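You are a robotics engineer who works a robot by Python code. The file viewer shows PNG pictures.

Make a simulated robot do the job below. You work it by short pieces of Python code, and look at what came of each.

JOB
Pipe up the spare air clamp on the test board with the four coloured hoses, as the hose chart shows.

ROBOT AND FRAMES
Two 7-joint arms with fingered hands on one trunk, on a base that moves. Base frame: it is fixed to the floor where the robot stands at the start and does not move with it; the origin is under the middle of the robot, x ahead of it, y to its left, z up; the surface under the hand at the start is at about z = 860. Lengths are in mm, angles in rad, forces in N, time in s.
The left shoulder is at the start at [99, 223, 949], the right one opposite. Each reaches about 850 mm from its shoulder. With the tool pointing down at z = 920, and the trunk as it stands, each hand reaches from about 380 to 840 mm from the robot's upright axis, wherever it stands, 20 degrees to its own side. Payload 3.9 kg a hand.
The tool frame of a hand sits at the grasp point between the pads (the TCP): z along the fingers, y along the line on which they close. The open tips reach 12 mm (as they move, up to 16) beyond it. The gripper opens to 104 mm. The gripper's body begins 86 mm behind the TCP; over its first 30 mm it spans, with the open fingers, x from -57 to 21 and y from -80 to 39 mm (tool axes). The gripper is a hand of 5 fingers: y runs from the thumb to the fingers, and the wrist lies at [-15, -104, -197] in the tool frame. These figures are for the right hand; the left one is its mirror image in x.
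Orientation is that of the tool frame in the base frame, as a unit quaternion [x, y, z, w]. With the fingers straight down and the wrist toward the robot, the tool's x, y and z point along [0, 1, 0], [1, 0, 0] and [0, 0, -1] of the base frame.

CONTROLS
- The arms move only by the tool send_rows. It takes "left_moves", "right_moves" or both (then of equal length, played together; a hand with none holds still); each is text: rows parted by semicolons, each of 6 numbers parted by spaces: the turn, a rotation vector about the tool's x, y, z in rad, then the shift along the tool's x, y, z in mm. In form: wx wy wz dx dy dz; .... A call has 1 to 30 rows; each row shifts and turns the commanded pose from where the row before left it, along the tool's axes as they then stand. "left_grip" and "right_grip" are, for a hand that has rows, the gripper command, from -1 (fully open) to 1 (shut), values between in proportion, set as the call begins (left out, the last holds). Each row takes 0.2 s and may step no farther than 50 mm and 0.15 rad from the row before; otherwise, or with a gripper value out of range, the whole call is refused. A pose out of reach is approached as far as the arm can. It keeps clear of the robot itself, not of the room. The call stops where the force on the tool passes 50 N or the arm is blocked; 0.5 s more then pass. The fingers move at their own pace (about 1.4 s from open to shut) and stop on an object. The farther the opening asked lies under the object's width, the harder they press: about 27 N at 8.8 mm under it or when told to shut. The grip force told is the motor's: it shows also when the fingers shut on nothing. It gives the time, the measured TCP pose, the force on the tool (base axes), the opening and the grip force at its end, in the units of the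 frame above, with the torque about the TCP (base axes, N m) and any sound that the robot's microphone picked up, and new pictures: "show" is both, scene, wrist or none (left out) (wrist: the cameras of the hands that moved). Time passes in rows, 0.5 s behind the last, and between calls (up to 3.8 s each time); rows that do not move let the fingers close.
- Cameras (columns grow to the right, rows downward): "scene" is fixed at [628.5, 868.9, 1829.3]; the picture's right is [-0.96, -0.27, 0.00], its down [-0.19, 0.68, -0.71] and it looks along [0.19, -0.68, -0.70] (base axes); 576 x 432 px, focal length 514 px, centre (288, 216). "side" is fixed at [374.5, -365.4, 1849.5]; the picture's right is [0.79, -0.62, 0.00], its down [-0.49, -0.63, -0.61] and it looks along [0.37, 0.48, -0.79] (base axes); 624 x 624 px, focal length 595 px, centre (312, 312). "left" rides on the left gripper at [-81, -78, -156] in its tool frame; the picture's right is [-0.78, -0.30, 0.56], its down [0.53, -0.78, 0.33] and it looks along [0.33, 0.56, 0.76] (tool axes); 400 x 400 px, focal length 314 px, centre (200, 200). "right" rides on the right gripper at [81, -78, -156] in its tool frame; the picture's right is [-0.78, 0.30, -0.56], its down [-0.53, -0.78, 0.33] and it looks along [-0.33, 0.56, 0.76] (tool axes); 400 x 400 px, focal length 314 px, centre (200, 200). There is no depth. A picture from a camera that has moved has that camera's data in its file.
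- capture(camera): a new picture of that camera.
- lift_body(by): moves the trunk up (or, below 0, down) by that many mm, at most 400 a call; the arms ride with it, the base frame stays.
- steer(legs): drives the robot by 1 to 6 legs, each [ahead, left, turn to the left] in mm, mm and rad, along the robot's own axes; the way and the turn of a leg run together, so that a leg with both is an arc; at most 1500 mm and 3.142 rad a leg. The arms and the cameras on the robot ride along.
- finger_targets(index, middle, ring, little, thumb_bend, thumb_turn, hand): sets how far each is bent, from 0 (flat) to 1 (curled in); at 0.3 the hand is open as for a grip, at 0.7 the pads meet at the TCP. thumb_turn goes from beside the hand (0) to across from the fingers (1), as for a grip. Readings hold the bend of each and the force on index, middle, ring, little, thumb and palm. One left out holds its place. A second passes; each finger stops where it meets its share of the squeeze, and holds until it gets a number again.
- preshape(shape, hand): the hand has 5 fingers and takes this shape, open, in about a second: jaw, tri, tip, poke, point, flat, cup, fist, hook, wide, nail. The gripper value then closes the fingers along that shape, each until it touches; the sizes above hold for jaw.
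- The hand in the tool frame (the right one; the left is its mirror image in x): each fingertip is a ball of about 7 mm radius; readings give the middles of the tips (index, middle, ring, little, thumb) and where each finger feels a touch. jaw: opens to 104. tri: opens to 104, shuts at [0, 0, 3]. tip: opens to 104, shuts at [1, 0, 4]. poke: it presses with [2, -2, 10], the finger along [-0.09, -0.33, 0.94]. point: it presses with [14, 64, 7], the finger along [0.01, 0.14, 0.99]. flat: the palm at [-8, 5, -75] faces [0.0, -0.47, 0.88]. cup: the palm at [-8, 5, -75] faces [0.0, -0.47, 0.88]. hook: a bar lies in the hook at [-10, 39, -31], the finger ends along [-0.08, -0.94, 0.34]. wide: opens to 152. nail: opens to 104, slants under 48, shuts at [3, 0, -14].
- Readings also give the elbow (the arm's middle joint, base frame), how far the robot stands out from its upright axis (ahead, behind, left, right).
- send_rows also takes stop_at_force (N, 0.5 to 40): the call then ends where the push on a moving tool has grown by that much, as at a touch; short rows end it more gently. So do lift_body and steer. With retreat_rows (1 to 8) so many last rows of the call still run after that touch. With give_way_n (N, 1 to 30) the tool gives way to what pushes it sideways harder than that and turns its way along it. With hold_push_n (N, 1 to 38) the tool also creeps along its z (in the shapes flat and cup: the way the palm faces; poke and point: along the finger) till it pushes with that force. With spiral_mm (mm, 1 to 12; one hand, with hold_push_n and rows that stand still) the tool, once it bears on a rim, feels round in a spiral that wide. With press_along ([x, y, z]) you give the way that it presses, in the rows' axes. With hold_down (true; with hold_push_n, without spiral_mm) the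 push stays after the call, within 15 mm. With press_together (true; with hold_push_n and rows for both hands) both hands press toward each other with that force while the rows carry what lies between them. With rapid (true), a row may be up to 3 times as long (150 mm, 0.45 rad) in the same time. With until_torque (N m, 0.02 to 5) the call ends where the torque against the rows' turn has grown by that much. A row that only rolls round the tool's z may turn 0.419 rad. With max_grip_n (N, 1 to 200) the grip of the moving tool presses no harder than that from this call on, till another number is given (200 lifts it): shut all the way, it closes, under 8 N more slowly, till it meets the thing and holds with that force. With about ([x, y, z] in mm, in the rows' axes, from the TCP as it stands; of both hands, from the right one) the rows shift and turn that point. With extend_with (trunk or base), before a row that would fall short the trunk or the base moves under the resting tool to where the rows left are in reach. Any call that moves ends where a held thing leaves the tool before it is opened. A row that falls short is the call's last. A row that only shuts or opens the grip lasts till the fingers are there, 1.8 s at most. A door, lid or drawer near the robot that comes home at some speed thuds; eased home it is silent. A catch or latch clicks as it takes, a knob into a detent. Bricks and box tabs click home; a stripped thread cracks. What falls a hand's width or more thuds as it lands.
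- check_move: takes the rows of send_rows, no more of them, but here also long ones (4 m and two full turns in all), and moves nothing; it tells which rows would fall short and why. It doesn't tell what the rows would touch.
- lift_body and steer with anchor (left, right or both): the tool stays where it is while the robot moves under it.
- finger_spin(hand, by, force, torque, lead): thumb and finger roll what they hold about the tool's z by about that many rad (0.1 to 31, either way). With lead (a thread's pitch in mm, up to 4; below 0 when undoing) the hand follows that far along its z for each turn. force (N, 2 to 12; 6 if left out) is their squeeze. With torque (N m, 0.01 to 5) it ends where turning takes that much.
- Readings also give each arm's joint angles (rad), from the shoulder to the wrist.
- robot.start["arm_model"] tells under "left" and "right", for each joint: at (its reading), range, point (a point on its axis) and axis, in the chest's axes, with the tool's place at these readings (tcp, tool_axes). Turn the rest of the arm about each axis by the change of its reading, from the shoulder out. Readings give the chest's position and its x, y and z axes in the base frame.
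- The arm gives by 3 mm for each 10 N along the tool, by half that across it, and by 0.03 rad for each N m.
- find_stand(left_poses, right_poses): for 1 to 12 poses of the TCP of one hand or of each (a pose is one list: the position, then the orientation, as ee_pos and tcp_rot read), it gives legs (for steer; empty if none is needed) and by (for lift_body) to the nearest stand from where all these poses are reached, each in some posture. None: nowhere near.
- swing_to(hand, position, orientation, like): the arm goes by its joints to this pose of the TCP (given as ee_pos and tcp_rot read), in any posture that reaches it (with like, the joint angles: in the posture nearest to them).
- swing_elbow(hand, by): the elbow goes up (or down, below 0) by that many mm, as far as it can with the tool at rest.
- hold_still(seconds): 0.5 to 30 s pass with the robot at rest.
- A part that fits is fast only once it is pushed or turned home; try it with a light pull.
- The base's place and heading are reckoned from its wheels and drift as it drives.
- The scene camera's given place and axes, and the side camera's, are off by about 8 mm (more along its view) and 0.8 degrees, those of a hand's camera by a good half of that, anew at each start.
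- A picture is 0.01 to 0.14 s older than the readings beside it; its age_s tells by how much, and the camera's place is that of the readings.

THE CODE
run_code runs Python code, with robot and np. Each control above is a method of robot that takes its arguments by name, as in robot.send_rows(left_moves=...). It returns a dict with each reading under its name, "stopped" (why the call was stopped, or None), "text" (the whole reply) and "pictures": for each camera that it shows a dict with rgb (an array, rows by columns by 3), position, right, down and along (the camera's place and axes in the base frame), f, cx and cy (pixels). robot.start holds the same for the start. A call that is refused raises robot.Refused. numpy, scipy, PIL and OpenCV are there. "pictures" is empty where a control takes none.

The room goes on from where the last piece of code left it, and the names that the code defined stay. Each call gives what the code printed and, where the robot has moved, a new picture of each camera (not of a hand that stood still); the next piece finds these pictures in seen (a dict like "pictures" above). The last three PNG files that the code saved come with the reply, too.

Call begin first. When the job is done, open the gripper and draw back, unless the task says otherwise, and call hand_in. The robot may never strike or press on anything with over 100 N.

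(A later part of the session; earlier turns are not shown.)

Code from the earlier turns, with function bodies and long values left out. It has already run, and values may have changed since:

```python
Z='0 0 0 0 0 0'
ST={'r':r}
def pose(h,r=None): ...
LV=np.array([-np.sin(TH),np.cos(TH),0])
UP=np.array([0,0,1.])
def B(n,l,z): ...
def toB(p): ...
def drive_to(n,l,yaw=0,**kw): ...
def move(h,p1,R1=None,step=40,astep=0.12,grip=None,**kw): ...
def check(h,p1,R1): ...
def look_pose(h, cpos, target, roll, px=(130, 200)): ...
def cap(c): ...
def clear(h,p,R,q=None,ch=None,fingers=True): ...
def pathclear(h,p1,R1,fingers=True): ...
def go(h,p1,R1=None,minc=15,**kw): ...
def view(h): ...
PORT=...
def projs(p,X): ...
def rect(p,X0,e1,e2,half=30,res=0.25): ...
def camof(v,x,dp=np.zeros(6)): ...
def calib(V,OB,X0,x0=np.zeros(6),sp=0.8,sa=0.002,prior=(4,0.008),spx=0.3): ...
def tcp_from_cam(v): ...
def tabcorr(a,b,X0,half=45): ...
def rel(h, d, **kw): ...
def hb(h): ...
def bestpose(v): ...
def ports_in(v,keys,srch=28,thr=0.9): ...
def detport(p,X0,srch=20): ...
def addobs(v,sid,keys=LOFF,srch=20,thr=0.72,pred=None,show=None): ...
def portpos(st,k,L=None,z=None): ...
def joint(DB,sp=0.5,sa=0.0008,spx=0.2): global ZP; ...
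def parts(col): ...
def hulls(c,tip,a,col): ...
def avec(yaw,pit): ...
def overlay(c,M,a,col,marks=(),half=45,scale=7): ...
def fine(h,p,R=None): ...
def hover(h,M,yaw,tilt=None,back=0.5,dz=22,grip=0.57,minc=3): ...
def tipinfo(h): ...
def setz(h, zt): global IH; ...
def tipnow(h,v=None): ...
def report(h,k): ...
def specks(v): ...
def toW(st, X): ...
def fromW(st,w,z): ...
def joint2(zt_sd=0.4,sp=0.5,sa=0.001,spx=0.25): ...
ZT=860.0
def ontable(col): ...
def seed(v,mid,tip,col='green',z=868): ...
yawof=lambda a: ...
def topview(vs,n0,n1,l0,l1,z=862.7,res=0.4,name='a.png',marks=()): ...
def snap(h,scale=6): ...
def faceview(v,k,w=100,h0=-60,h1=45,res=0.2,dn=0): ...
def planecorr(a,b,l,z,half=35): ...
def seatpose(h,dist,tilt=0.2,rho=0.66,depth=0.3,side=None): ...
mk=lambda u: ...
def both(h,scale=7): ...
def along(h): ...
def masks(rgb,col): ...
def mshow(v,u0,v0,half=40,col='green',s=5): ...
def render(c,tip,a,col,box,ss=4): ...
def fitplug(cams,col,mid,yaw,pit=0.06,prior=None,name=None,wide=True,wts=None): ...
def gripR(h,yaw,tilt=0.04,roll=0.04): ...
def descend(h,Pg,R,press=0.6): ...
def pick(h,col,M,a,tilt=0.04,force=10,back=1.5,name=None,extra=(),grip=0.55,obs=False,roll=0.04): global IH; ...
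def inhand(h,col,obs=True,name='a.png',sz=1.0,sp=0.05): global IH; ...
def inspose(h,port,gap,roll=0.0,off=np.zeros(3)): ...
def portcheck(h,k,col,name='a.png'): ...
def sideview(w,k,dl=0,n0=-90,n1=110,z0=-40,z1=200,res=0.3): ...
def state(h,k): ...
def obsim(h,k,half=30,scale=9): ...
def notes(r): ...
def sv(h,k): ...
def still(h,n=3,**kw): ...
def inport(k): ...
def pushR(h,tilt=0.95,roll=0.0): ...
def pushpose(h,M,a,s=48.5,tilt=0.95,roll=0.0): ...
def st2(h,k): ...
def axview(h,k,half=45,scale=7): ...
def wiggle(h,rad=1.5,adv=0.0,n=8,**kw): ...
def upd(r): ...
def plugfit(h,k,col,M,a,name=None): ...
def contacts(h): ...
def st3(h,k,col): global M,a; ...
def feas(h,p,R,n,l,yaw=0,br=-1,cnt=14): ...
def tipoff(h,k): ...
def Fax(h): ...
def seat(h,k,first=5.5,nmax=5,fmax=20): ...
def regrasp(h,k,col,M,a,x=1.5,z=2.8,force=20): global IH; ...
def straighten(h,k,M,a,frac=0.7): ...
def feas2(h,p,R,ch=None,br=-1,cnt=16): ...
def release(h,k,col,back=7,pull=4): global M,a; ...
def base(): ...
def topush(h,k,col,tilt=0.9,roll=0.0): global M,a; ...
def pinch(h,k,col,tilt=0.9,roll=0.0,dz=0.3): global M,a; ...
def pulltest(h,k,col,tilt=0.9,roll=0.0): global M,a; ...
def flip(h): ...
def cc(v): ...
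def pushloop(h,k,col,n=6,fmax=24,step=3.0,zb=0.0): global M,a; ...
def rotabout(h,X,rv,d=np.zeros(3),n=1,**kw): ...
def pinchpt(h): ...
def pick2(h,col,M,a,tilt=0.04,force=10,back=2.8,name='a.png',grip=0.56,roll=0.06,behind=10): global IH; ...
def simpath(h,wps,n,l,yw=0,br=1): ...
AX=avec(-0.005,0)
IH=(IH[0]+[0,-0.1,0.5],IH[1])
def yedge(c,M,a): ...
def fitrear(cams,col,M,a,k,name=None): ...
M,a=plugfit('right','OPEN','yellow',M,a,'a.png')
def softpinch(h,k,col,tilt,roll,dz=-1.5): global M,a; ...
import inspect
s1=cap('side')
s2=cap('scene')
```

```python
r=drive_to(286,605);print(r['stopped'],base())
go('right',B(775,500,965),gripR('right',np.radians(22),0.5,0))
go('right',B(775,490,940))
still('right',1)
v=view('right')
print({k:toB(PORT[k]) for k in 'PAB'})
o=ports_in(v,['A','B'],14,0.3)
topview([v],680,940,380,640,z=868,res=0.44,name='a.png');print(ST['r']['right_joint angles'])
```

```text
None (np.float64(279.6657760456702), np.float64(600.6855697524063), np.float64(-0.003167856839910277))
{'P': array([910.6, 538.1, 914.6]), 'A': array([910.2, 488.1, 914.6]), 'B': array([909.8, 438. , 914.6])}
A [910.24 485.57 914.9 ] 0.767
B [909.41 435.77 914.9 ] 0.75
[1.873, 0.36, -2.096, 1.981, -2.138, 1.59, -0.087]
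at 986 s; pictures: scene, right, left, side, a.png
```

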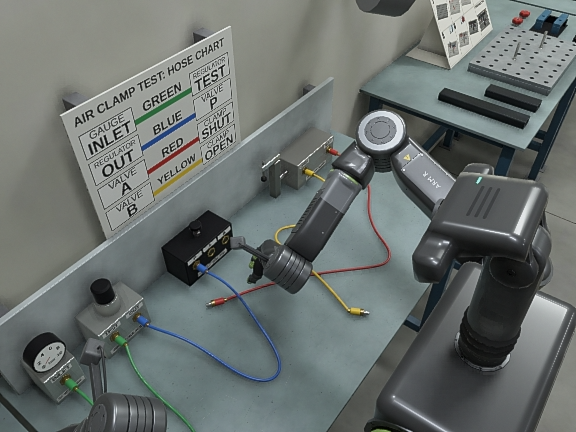

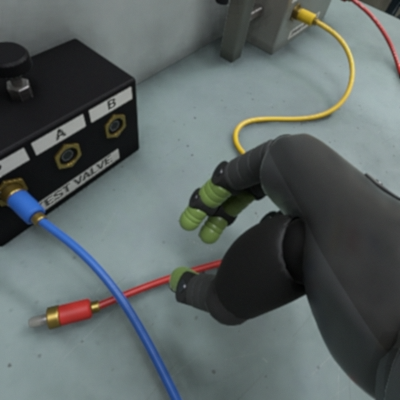

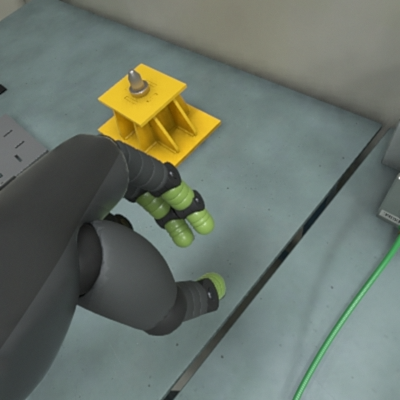

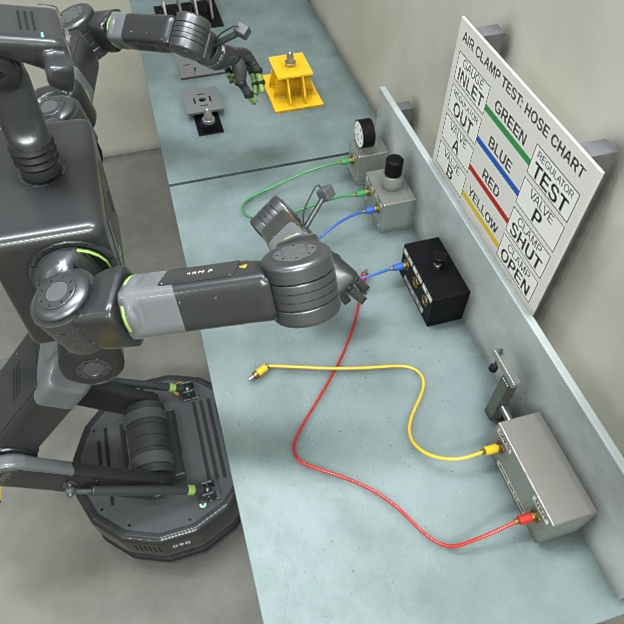

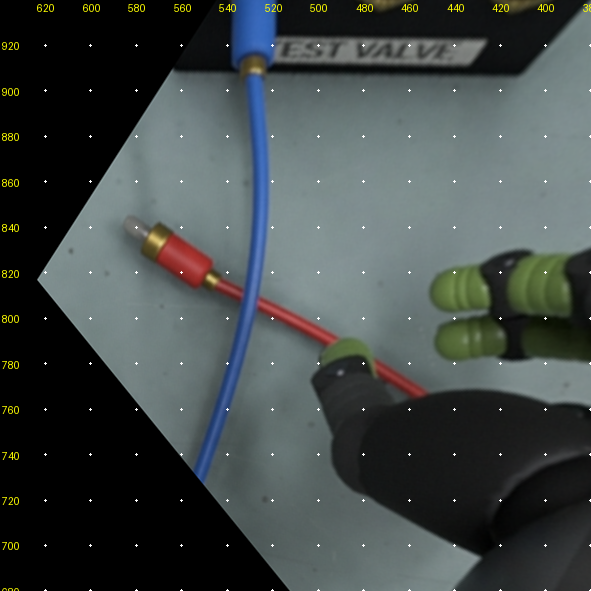

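```python
PORT['A']=B(910.2,485.6,914.6);PORT['B']=B(909.6,435.7,914.6);PORT['P']=B(910.7,535.6,914.6);AX=avec(-0.006,0)
go('right',B(786,483,900),gripR('right',np.radians(58),0.05,0),grip=0.56,minc=3)
v=view('right')
topview([v],720,880,420,600,z=862.7,res=0.25,name='a.png',marks=[B(786,483,860)]);print(ST['r']['right_joint angles'],ZT)
```

```text
[1.909, 0.382, -2.196, 1.838, -2.061, 1.265, -0.97] 860.0
at 988 s; pictures: scene, right, side, a.png
```

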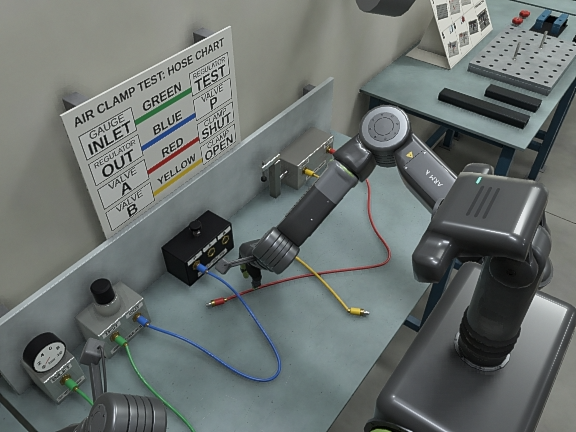

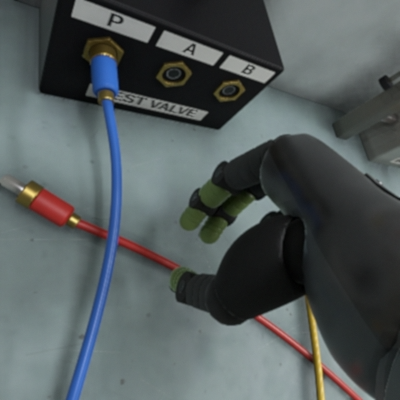

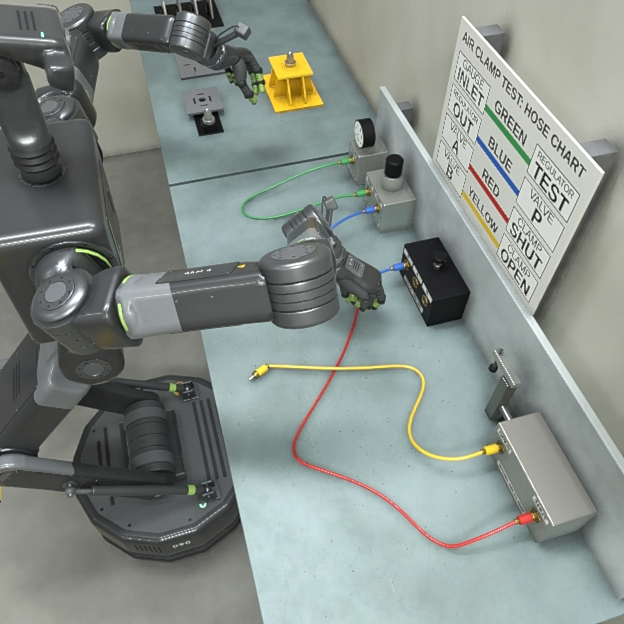

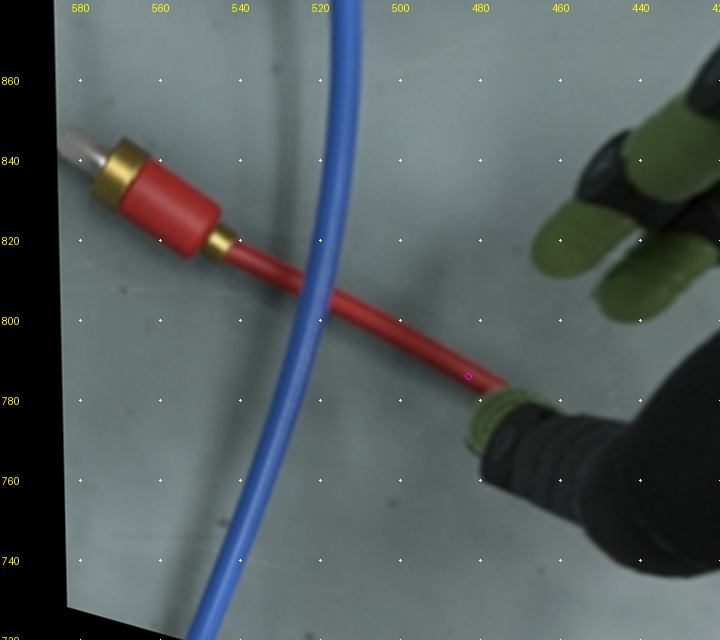

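```python
descend('right',B(787,483,860),gripR('right',np.radians(60),0.05,0),press=0.8)
upd(robot.send_rows(right_moves=';'.join([Z]*4),right_grip=1.0,max_grip_n=8));tipinfo('right')
p,R=pose('right');z=p[2]+4
rel('right',UP*4,step=2)
go('right',B(750,440,z),gripR('right',np.radians(52),0.05,0),step=12,minc=-20)
go('right',B(690,425,z),gripR('right',np.radians(35),0.05,0),step=12,minc=-20)
tipinfo('right')
v=view('right')
topview([v],640,880,340,600,z=865,res=0.4,name='a.png');print(ST['r']['right_joint angles'])
```

```text
down at [787.6  482.04 870.89] want [787. 483. 860.]
right B [786.78 482.08 871.1 ] F [0.28 0.11 1.9 ] w 24.1 gf 0.1 ff [0.0, 1.8, 0.0, 0.0, 0.4, 0.0] []
[None, [-13.4, 16.0, 11.1], None, None, [3.0, -22.6, 12.1]]
t 993.0 w 0.0 gf 0.1 ff [0.  0.1 3.1] tips [  9.7   3.2   4.   -9.3   5.5   3.7   0.3 -11.    4.4] touch [[3.1, -14.8, 12.7]]
t 998.1 w 0.0 gf 8.1 ff [0.1 0.1 0. ] tips [ 8.1 -1.2  3.1 -7.7  4.1  5.3  0.1 -9.   3.8] touch []
[1.82, 0.506, -2.164, 2.121, -2.054, 1.592, -0.489]
at 998 s; pictures: scene, right, side, a.png
```

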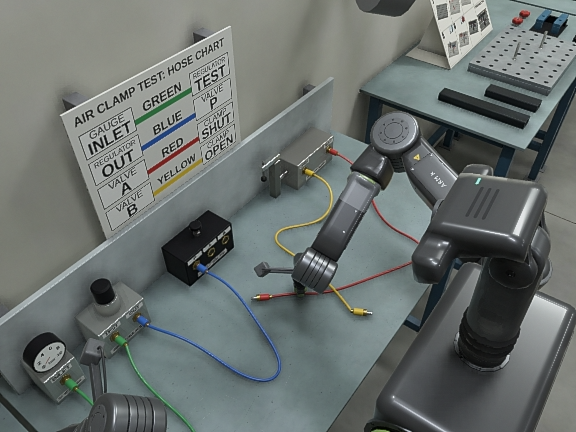

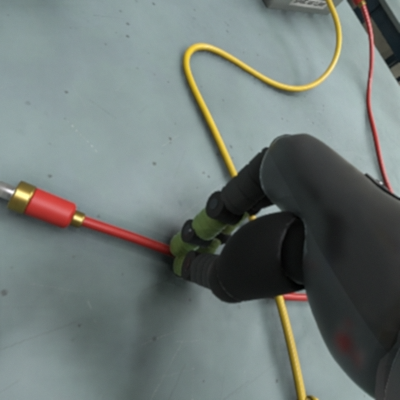

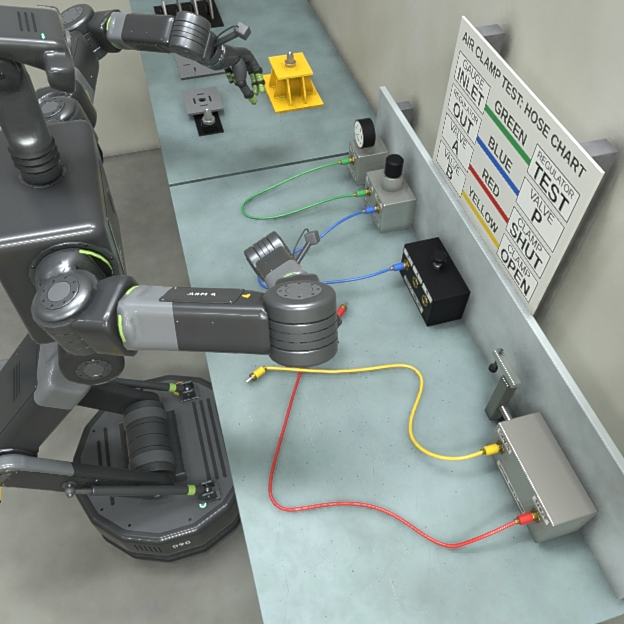

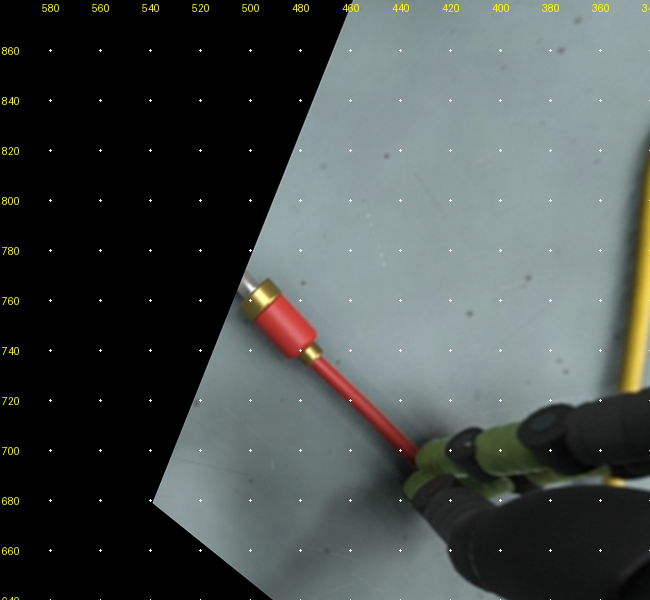

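```python
M,yaw=seed(v,(52,208),(0,189),'red');print(toB(M),np.degrees(yaw))
rel('right',-UP*2.5,step=2)
upd(robot.send_rows(right_moves=';'.join([Z]*3),right_grip=0.56,max_grip_n=10))
rel('right',UP*35,step=18)
pL,RL=look_pose('left',B(770,900,1040),B(880,500,900),-2.8,(310,150));print(toB(pL),check('left',pL,RL))
go('left',pL,RL)
go('right',M-avec(yaw,0)*3+UP*35,gripR('right',yaw,0.05,0),minc=3)
v=view('right')
M,a=fitplug([cc(v)],'red',M,yaw,prior=ontable('red'),name='a.png')
```

```text
[748.32 486.57 868.  ] 45.57911826012281
[ 740.83  711.05 1019.33] every row is in reach
left fingertips at the last pose, as now bent (base frame): [[957.0, 376.0, 999.0], [940.0, 377.0, 1003.0], [930.0, 443.0, 1017.0], [920.0, 449.0, 1019.0], [957.0, 387.0, 1038.0]]
fit mid [749.66 489.83 868.  ] yaw 43.0 pitch 3.4 tip [771.58 510.24 869.76] cost 139
at 1007 s; pictures: scene, right, left, side, a.png
```

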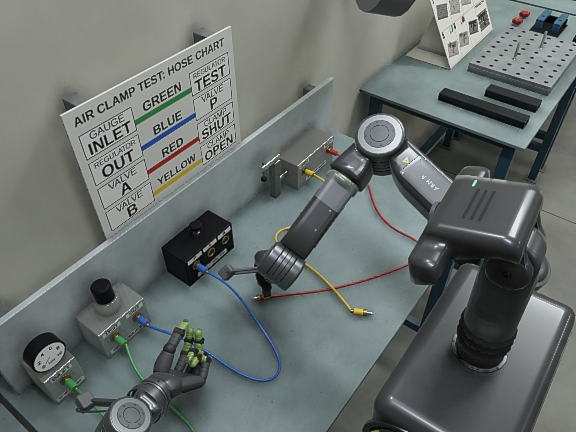

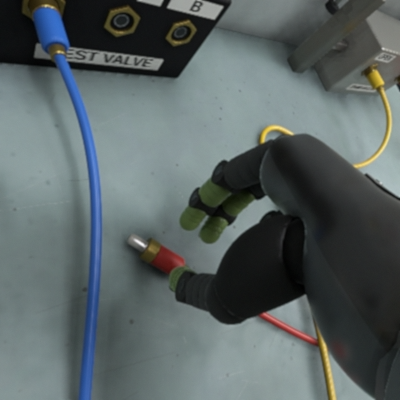

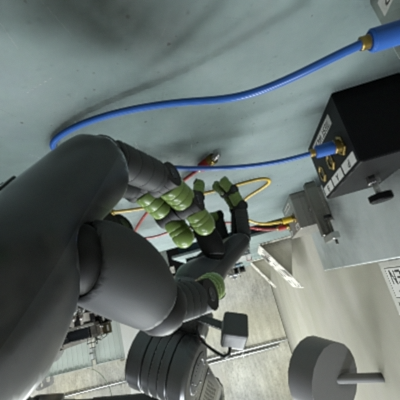

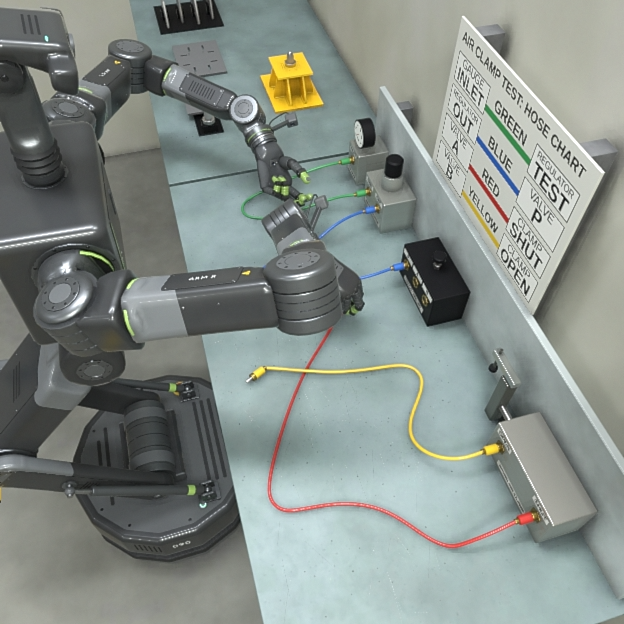

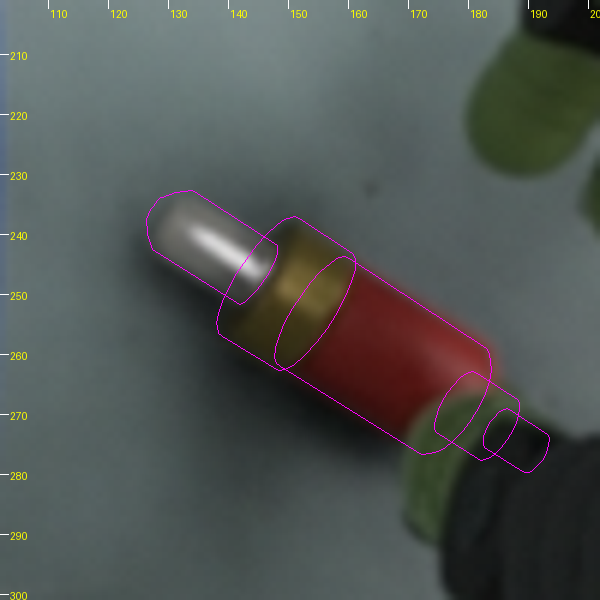

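```python
pL,RL=look_pose('left',B(770,890,1085),B(880,490,900),-2.8,(310,150));go('left',pL,RL)
M,a=pick('right','red',M,a,back=3.0,grip=0.56,roll=0.0,tilt=0.05,name='b.png')
rel('right',UP*30,step=10);tipinfo('right')
p,R=inspose('right',PORT['A'],22,-0.1);print(toB(p),check('right',p,R)[:30])
```

```text
fit mid [750.36 487.92 868.13] yaw 44.1 pitch 3.0 tip [771.89 508.75 869.68] cost 154
down at [748.46 486.58 871.11] want [748.2  485.83 868.13]
right B [748.99 486.88 870.7 ] F [ 0.37 -0.39  3.  ] w 24.5 gf 0.1 ff [0.1, 1.9, 0.0, 0.1, 1.2, 0.1] []
[None, [-13.2, 15.6, 10.8], None, None, [3.2, -22.9, 12.8]]
t 1013.1 w 11.1 gf 10.2 ff [4.2 8.6 9.9] tips [  8.8  12.6   3.4  -8.9  10.9   4.4  -0.5 -13.4   2.4] touch [[9.5, 6.7, 3.9], [-9.7, 6.4, 6.3], [0.7, -7.8, 2.3]]
fit mid [750.87 487.37 868.04] yaw 38.7 pitch 3.6 tip [774.22 506.11 869.92] cost 159
in tool [2.34 0.09 3.4 ] [99.62  8.59 -1.38]
t 1014.1 w 9.9 gf 9.7 ff [4.  4.7 8.9] tips [  8.8  12.6   3.4  -7.9  10.6   4.1  -0.1 -14.    3.1] touch [[10.1, 7.7, 3.9], [-8.2, 5.8, 4.0], [0.4, -6.6, 2.9]]
[855.9  485.47 918.  ] every row is in reach
right fi
at 1014 s; pictures: scene, right, left, side, b.png
```

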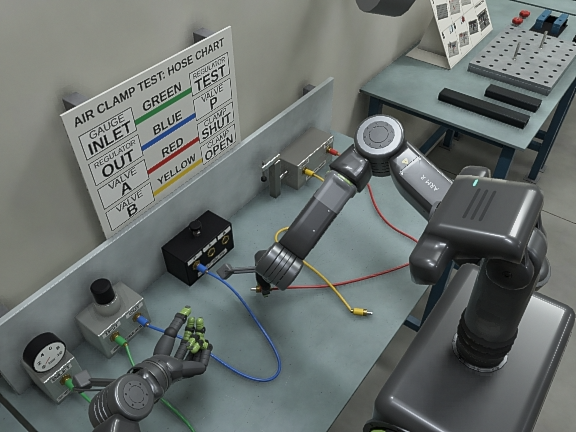

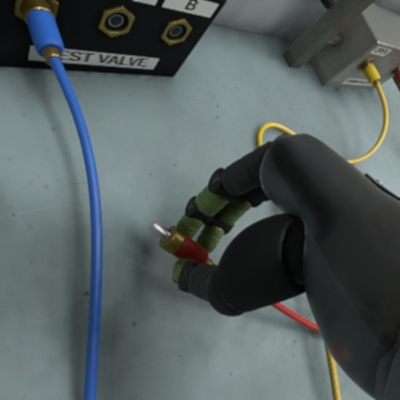

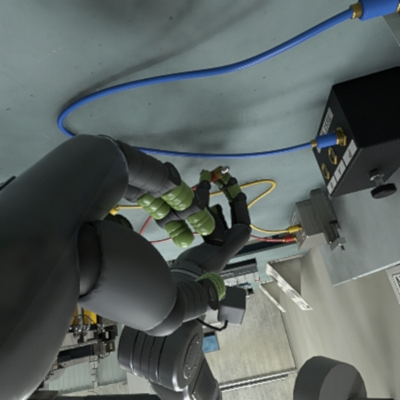

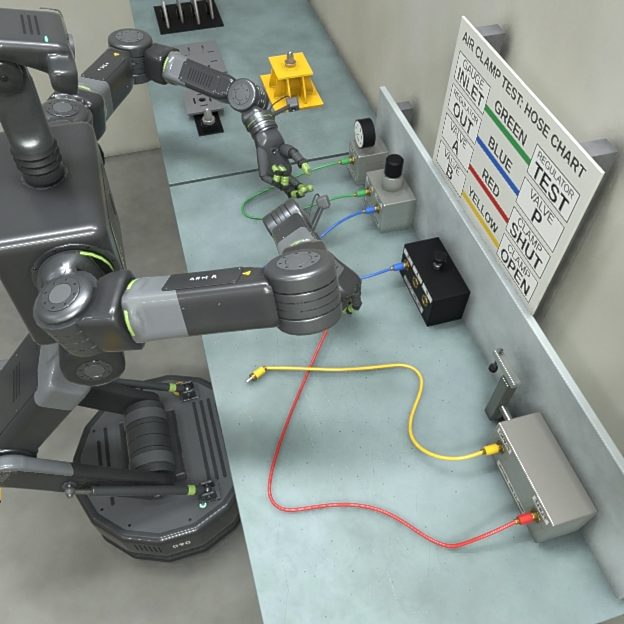

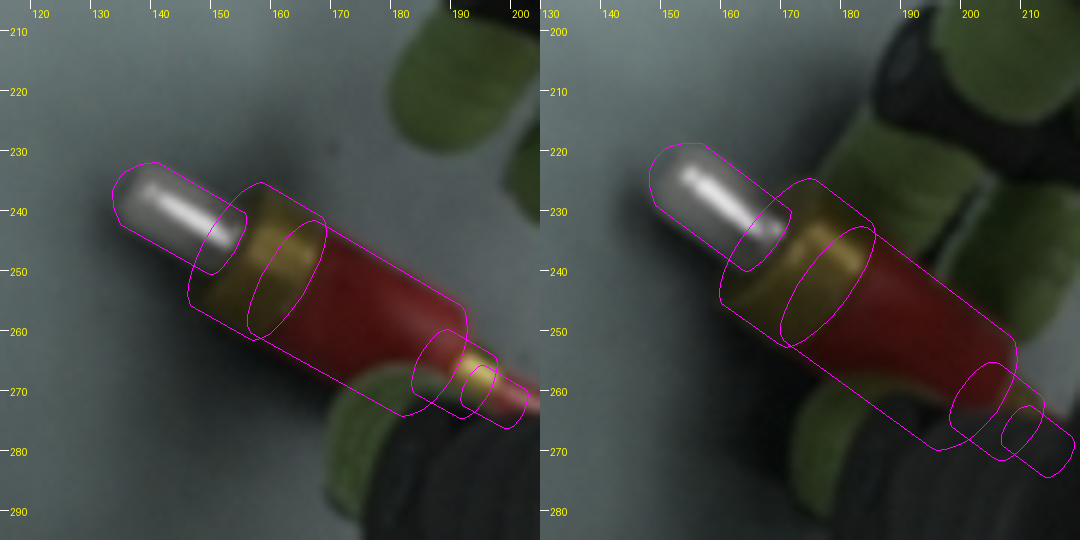

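```python
go('right',p-AX*25-LV*6,R,step=22,minc=2)
go('right',p,R,step=20,minc=2);tipinfo('right')
v,M,a=inhand('right','red',obs=True)
```

```text
t 1016.9 w 9.8 gf 10.0 ff [3.7 5.1 8.8] tips [  8.8  12.6   3.4  -7.9  10.6   4.1  -0.1 -14.    3.1] touch [[8.7, 6.8, 4.1], [-8.3, 6.6, 4.1], [0.4, -8.1, 2.7]]
fit mid [859.2  486.76 915.38] yaw 3.7 pitch 1.6 tip [889.13 488.68 916.2 ] cost 376
in tool [3.01 0.24 2.47] [99.94  1.26 -3.26]
at 1017 s; pictures: scene, right, side, a.png
```

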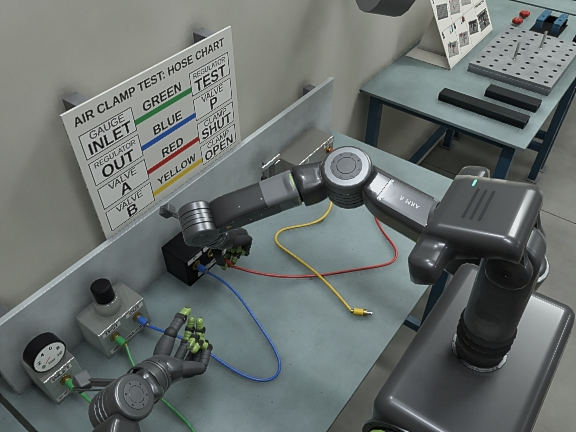

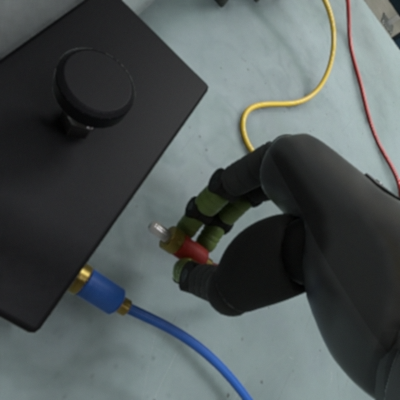

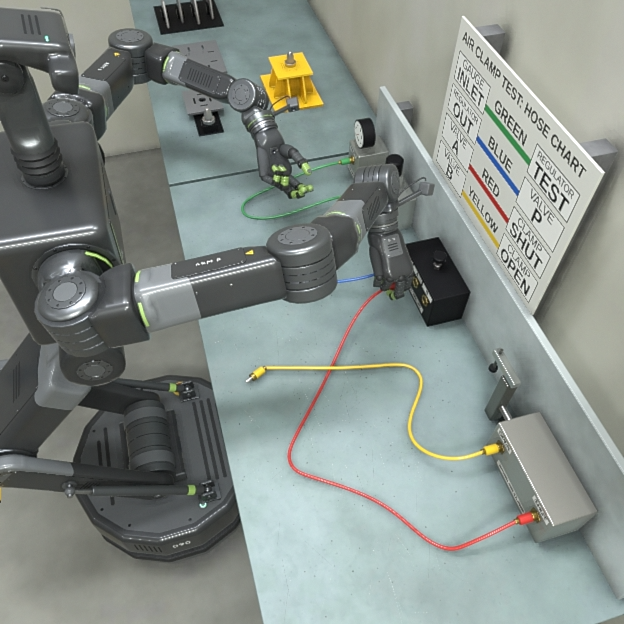

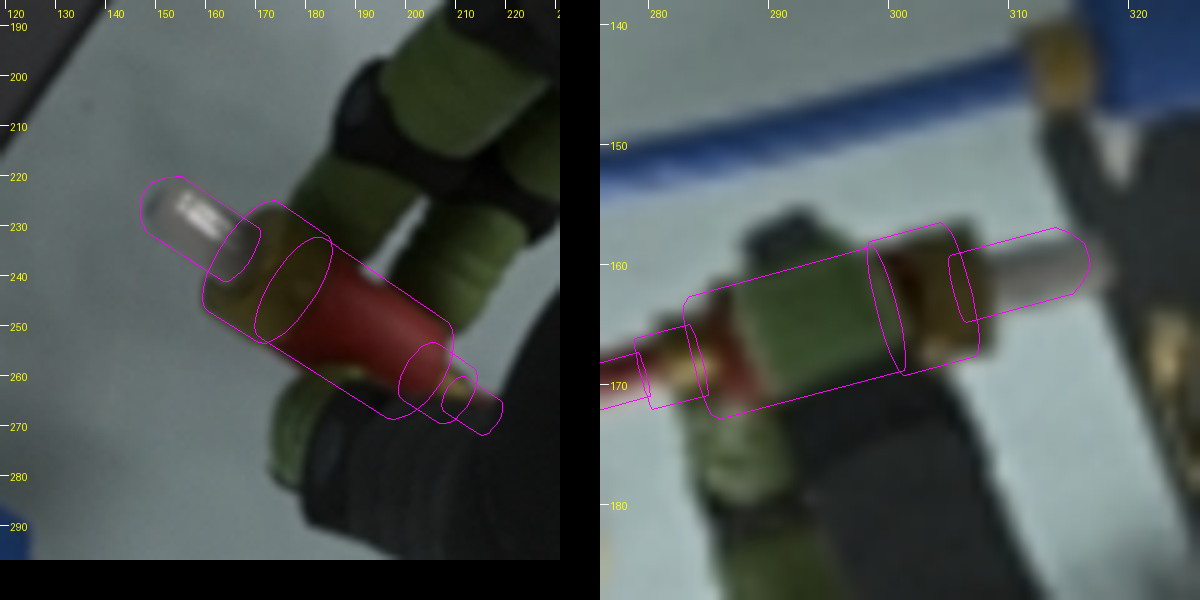

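```python
p,R=inspose('right',PORT['A'],6,-0.1);print(clear('right',p,R))
fine('right',p,R);fine('right',p);print(tipoff('right','A'))
v,M,a=inhand('right','red',obs=True,name='b.png')
portcheck('right','A','red');tipinfo('right')
```

```text
(5, 'h8', 'board')
[-7.21 -0.47  0.4 ]
fit mid [873.7  486.05 914.86] yaw -1.0 pitch 1.0 tip [903.69 485.52 915.4 ] cost 404
in tool [ 3.25 -0.04  2.09] [99.87  2.07 -4.61]
tip-port [-6.51 -0.08  0.8 ] axis [57.28 -1.    1.04]
t 1018.4 w 9.8 gf 9.8 ff [3.8 5.1 8.8] tips [  8.8  12.6   3.4  -7.9  10.6   4.1  -0.1 -14.    3.1] touch [[9.2, 7.4, 3.7], [-7.4, 4.9, 4.1], [0.5, -8.4, 3.3]]
at 1018 s; pictures: scene, right, side, b.png, a.png
```

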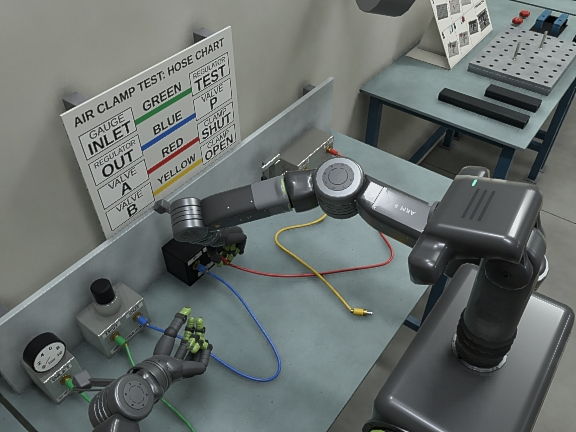

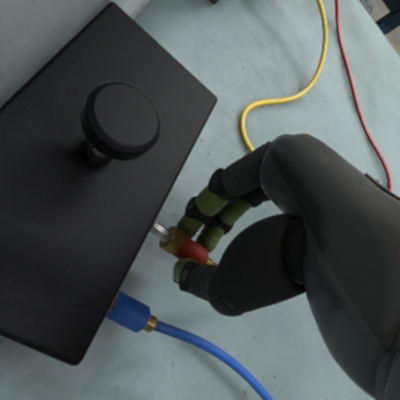

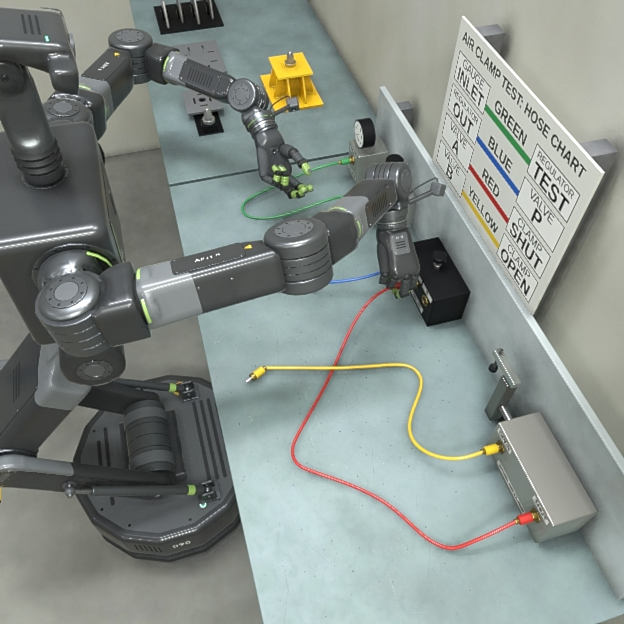

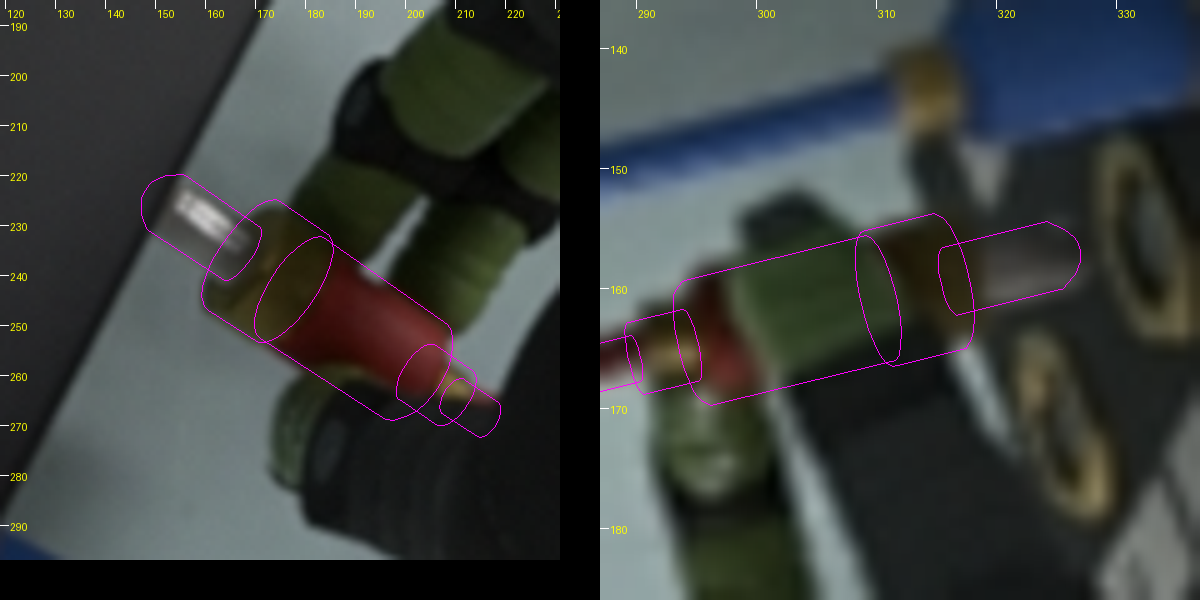

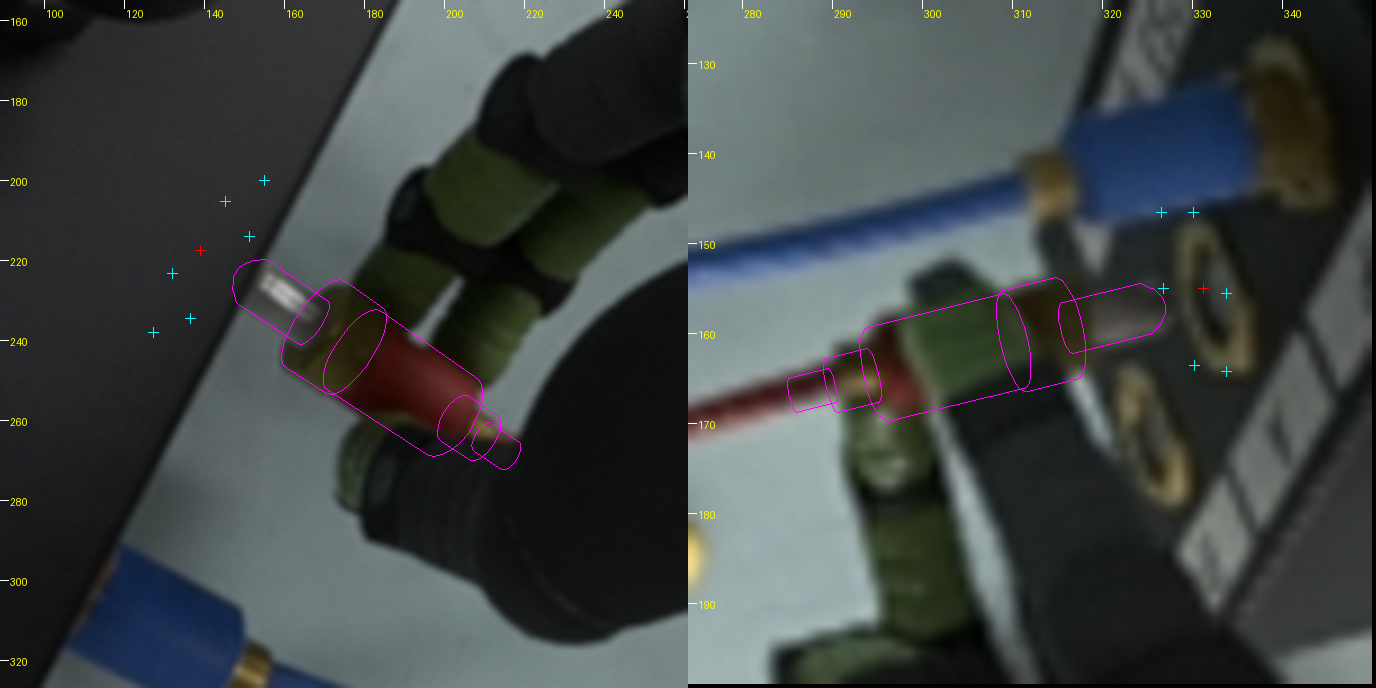

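```python
IH=(np.array([2.6,0.55,3.3]),IH[1])
print(tipoff('right','A'))
r=rel('right',AX*2+LV*0.5+UP*0.4)
print(tipoff('right','A'))
r=rel('right',AX*13,step=0.75,stop_at_force=3.5)
state('right','A');portcheck('right','A','red')
```

```text
[-7.64 -0.99 -0.06]
[-6.14 -0.35 -1.61]
STOPPED stopped in row 18 (right hand): the force on the tool changed by as much as was asked; the commanded pose now lies on the row's line, as far along as the tool got
tip-port [ 4.08  0.13 -1.83] F [-2.12 -1.17 -0.1 ] []
t 1023.0 w 9.8 gf 9.9 ff [5.3 5.3 8.5] tips [  8.8  12.6   3.4  -8.8  10.9   4.1  -0.1 -14.    3.1] touch [[10.2, 6.7, 4.1], [-8.3, 6.0, 3.4], [0.3, -8.0, 2.1]]
tip-port [ 4.69  0.04 -2.18] axis [57.28 -1.05  0.94]
at 1023 s; pictures: scene, right, side, a.png
```

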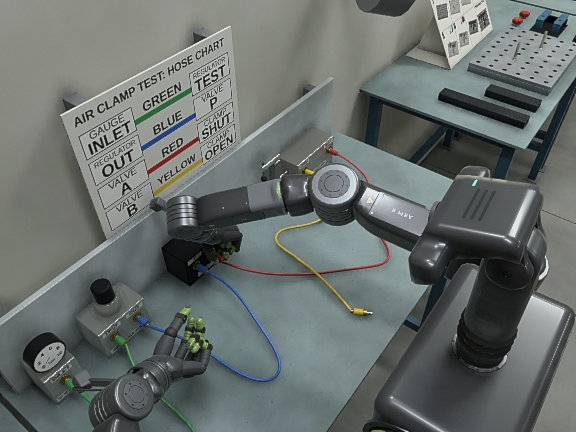

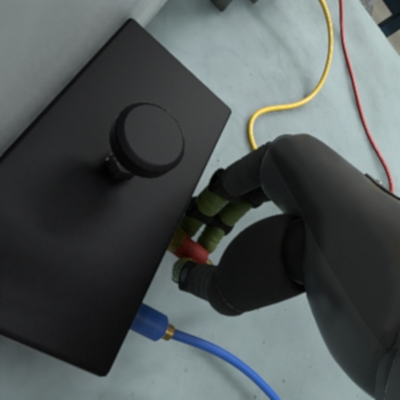

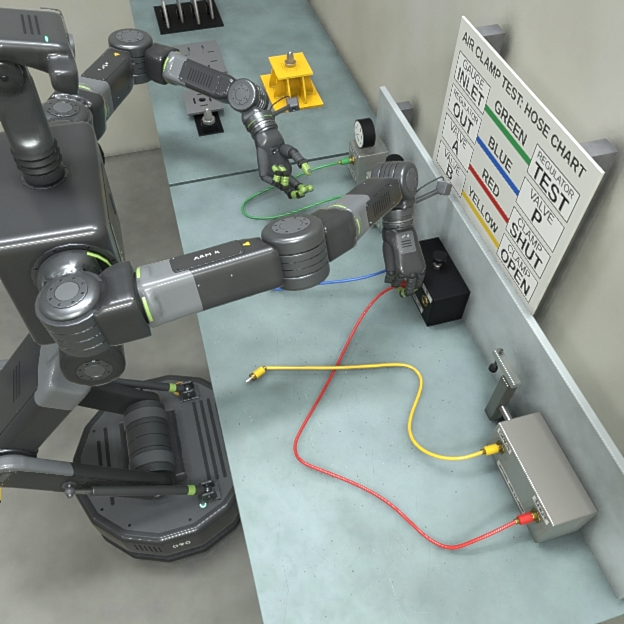

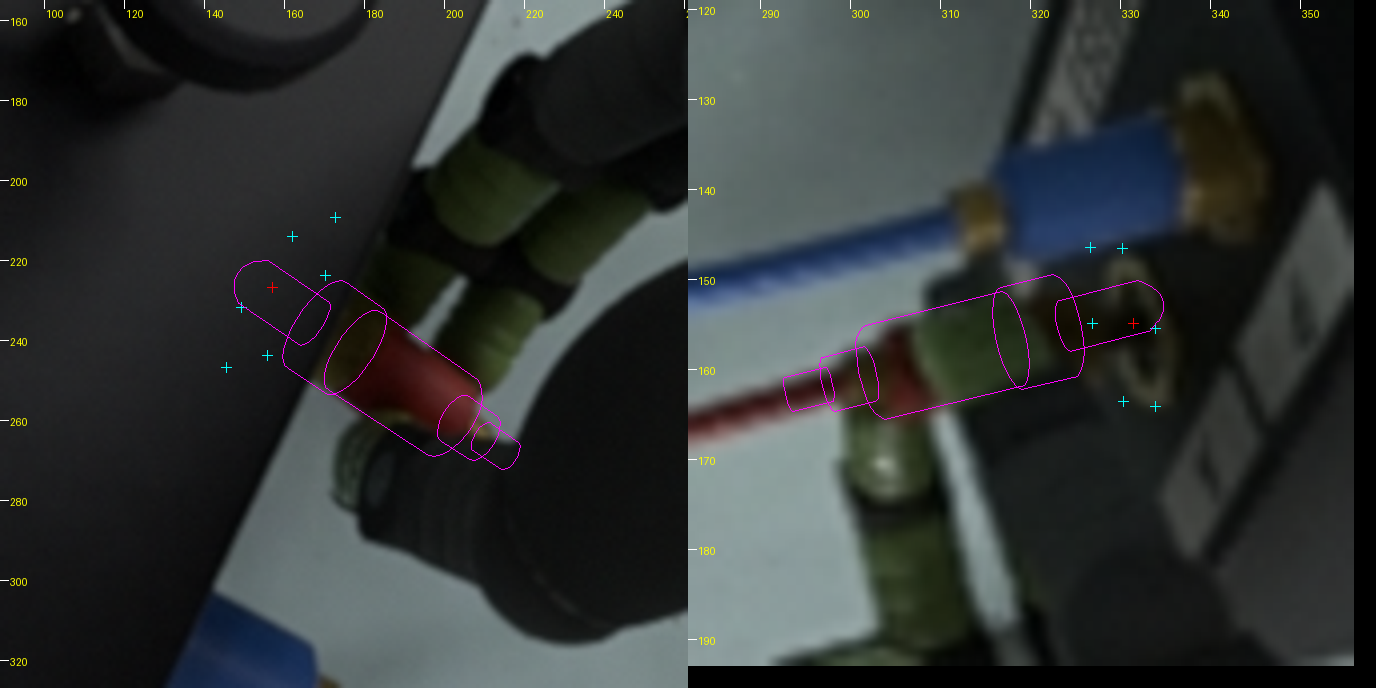

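```python
r=rel('right',UP*2.2-LV*0.3,step=1.2);state('right','A')
r=rel('right',AX*6+UP*0.3,step=0.75,stop_at_force=4.5)
state('right','A');portcheck('right','A','red')
```

```text
tip-port [ 4.19  0.13 -0.3 ] F [-1.11 -2.6  -1.5 ] []
t 1023.8 w 9.8 gf 9.9 ff [5.2 5.6 8.4] tips [  8.8  12.6   3.4  -8.8  10.9   4.1  -0.1 -14.    3.1] touch [[10.4, 8.8, 3.8], [-7.7, 6.6, 4.0], [0.3, -7.4, 3.2]]
STOPPED stopped in row 8 (right hand): the force on the tool changed by as much as was asked; the commanded pose now lies on the row's line, as far along as the tool got
tip-port [ 7.93 -0.19 -0.5 ] F [ 0.89 -2.23 -0.6 ] []
t 1025.9 w 10.1 gf 9.9 ff [5.  5.8 8.5] tips [  8.8  12.6   3.4  -8.8  10.9   4.1  -0.1 -14.    3.1] touch [[10.5, 8.2, 4.5], [-8.0, 5.8, 4.4], [0.1, -8.0, 3.7]]
tip-port [ 8.66  0.21 -0.79] axis [57.28 -1.18  0.73]
at 1026 s; pictures: scene, side, a.png
```

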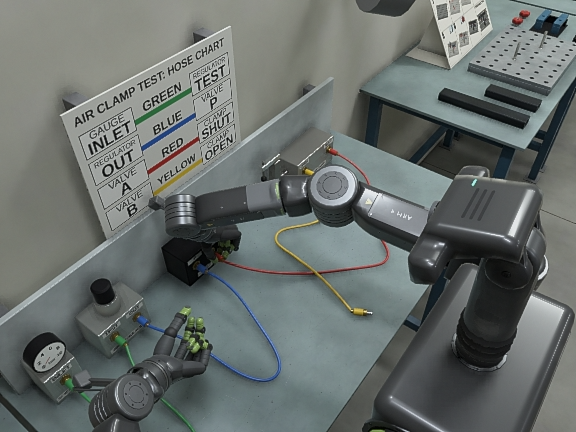

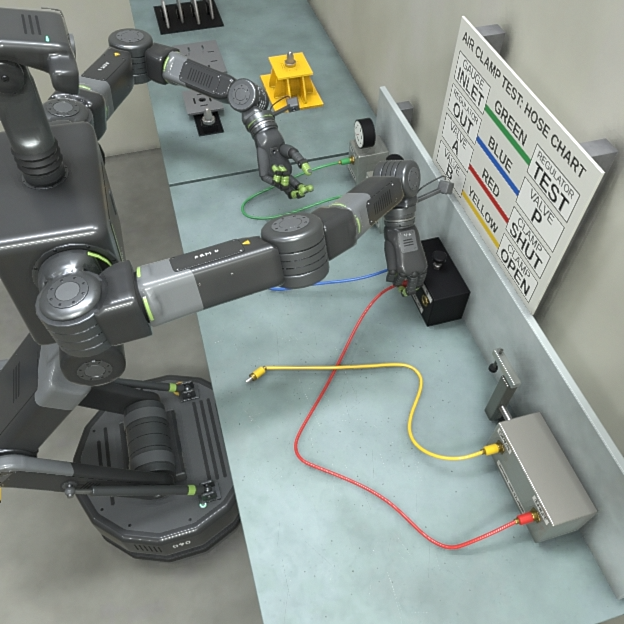

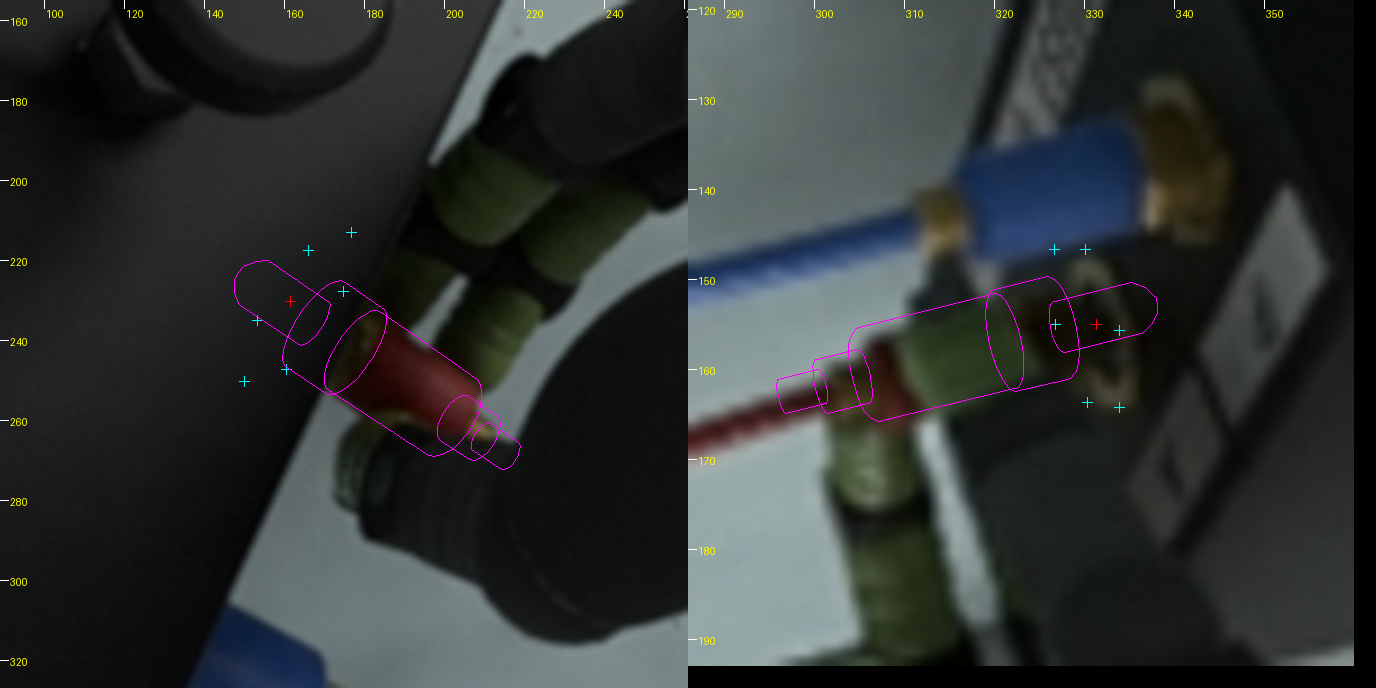

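```python
r=rel('right',AX*3.5-LV*0.6+UP*0.2,step=0.9)
still('right',0.6)
state('right','A');portcheck('right','A','red')
```

```text
Traceback (most recent call last):
  File "code210", line 2, in <module>
    still('right',0.6)
    ~~~~~^^^^^^^^^^^^^
  File "code65", line 4, in still
    def still(h,n=3,**kw): return upd(robot.send_rows(**{h+'_moves':';'.join([Z]*n)},**kw))
                                                                             ~~~^~
TypeError: can't multiply sequence by non-int of type 'float'
at 1027 s; pictures: scene, side
```

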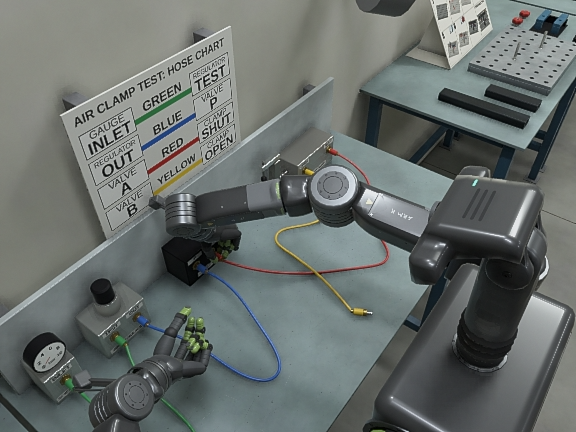

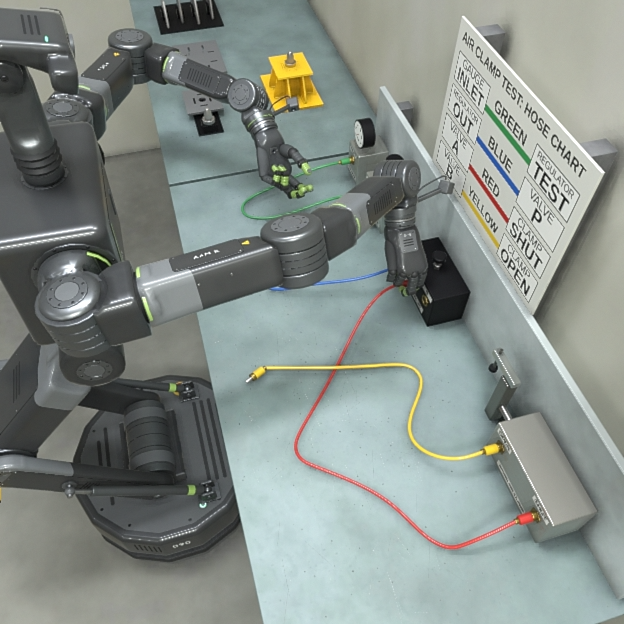

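```python
state('right','A');portcheck('right','A','red')
```

```text
tip-port [ 7.06 -0.97  0.46] F [-4.75 -2.66 -2.4 ] []
t 1026.7 w 10.6 gf 9.9 ff [5.7 6.2 8.2] tips [  8.8  12.6   3.4  -8.8  10.9   4.1  -0.9 -13.8   2.9] touch [[10.0, 7.9, 3.8], [-7.9, 6.2, 4.1], [-1.1, -7.8, 3.2]]
tip-port [ 7.34 -1.12  0.28] axis [57.28 -1.4   0.79]
at 1027 s; pictures: a.png
```

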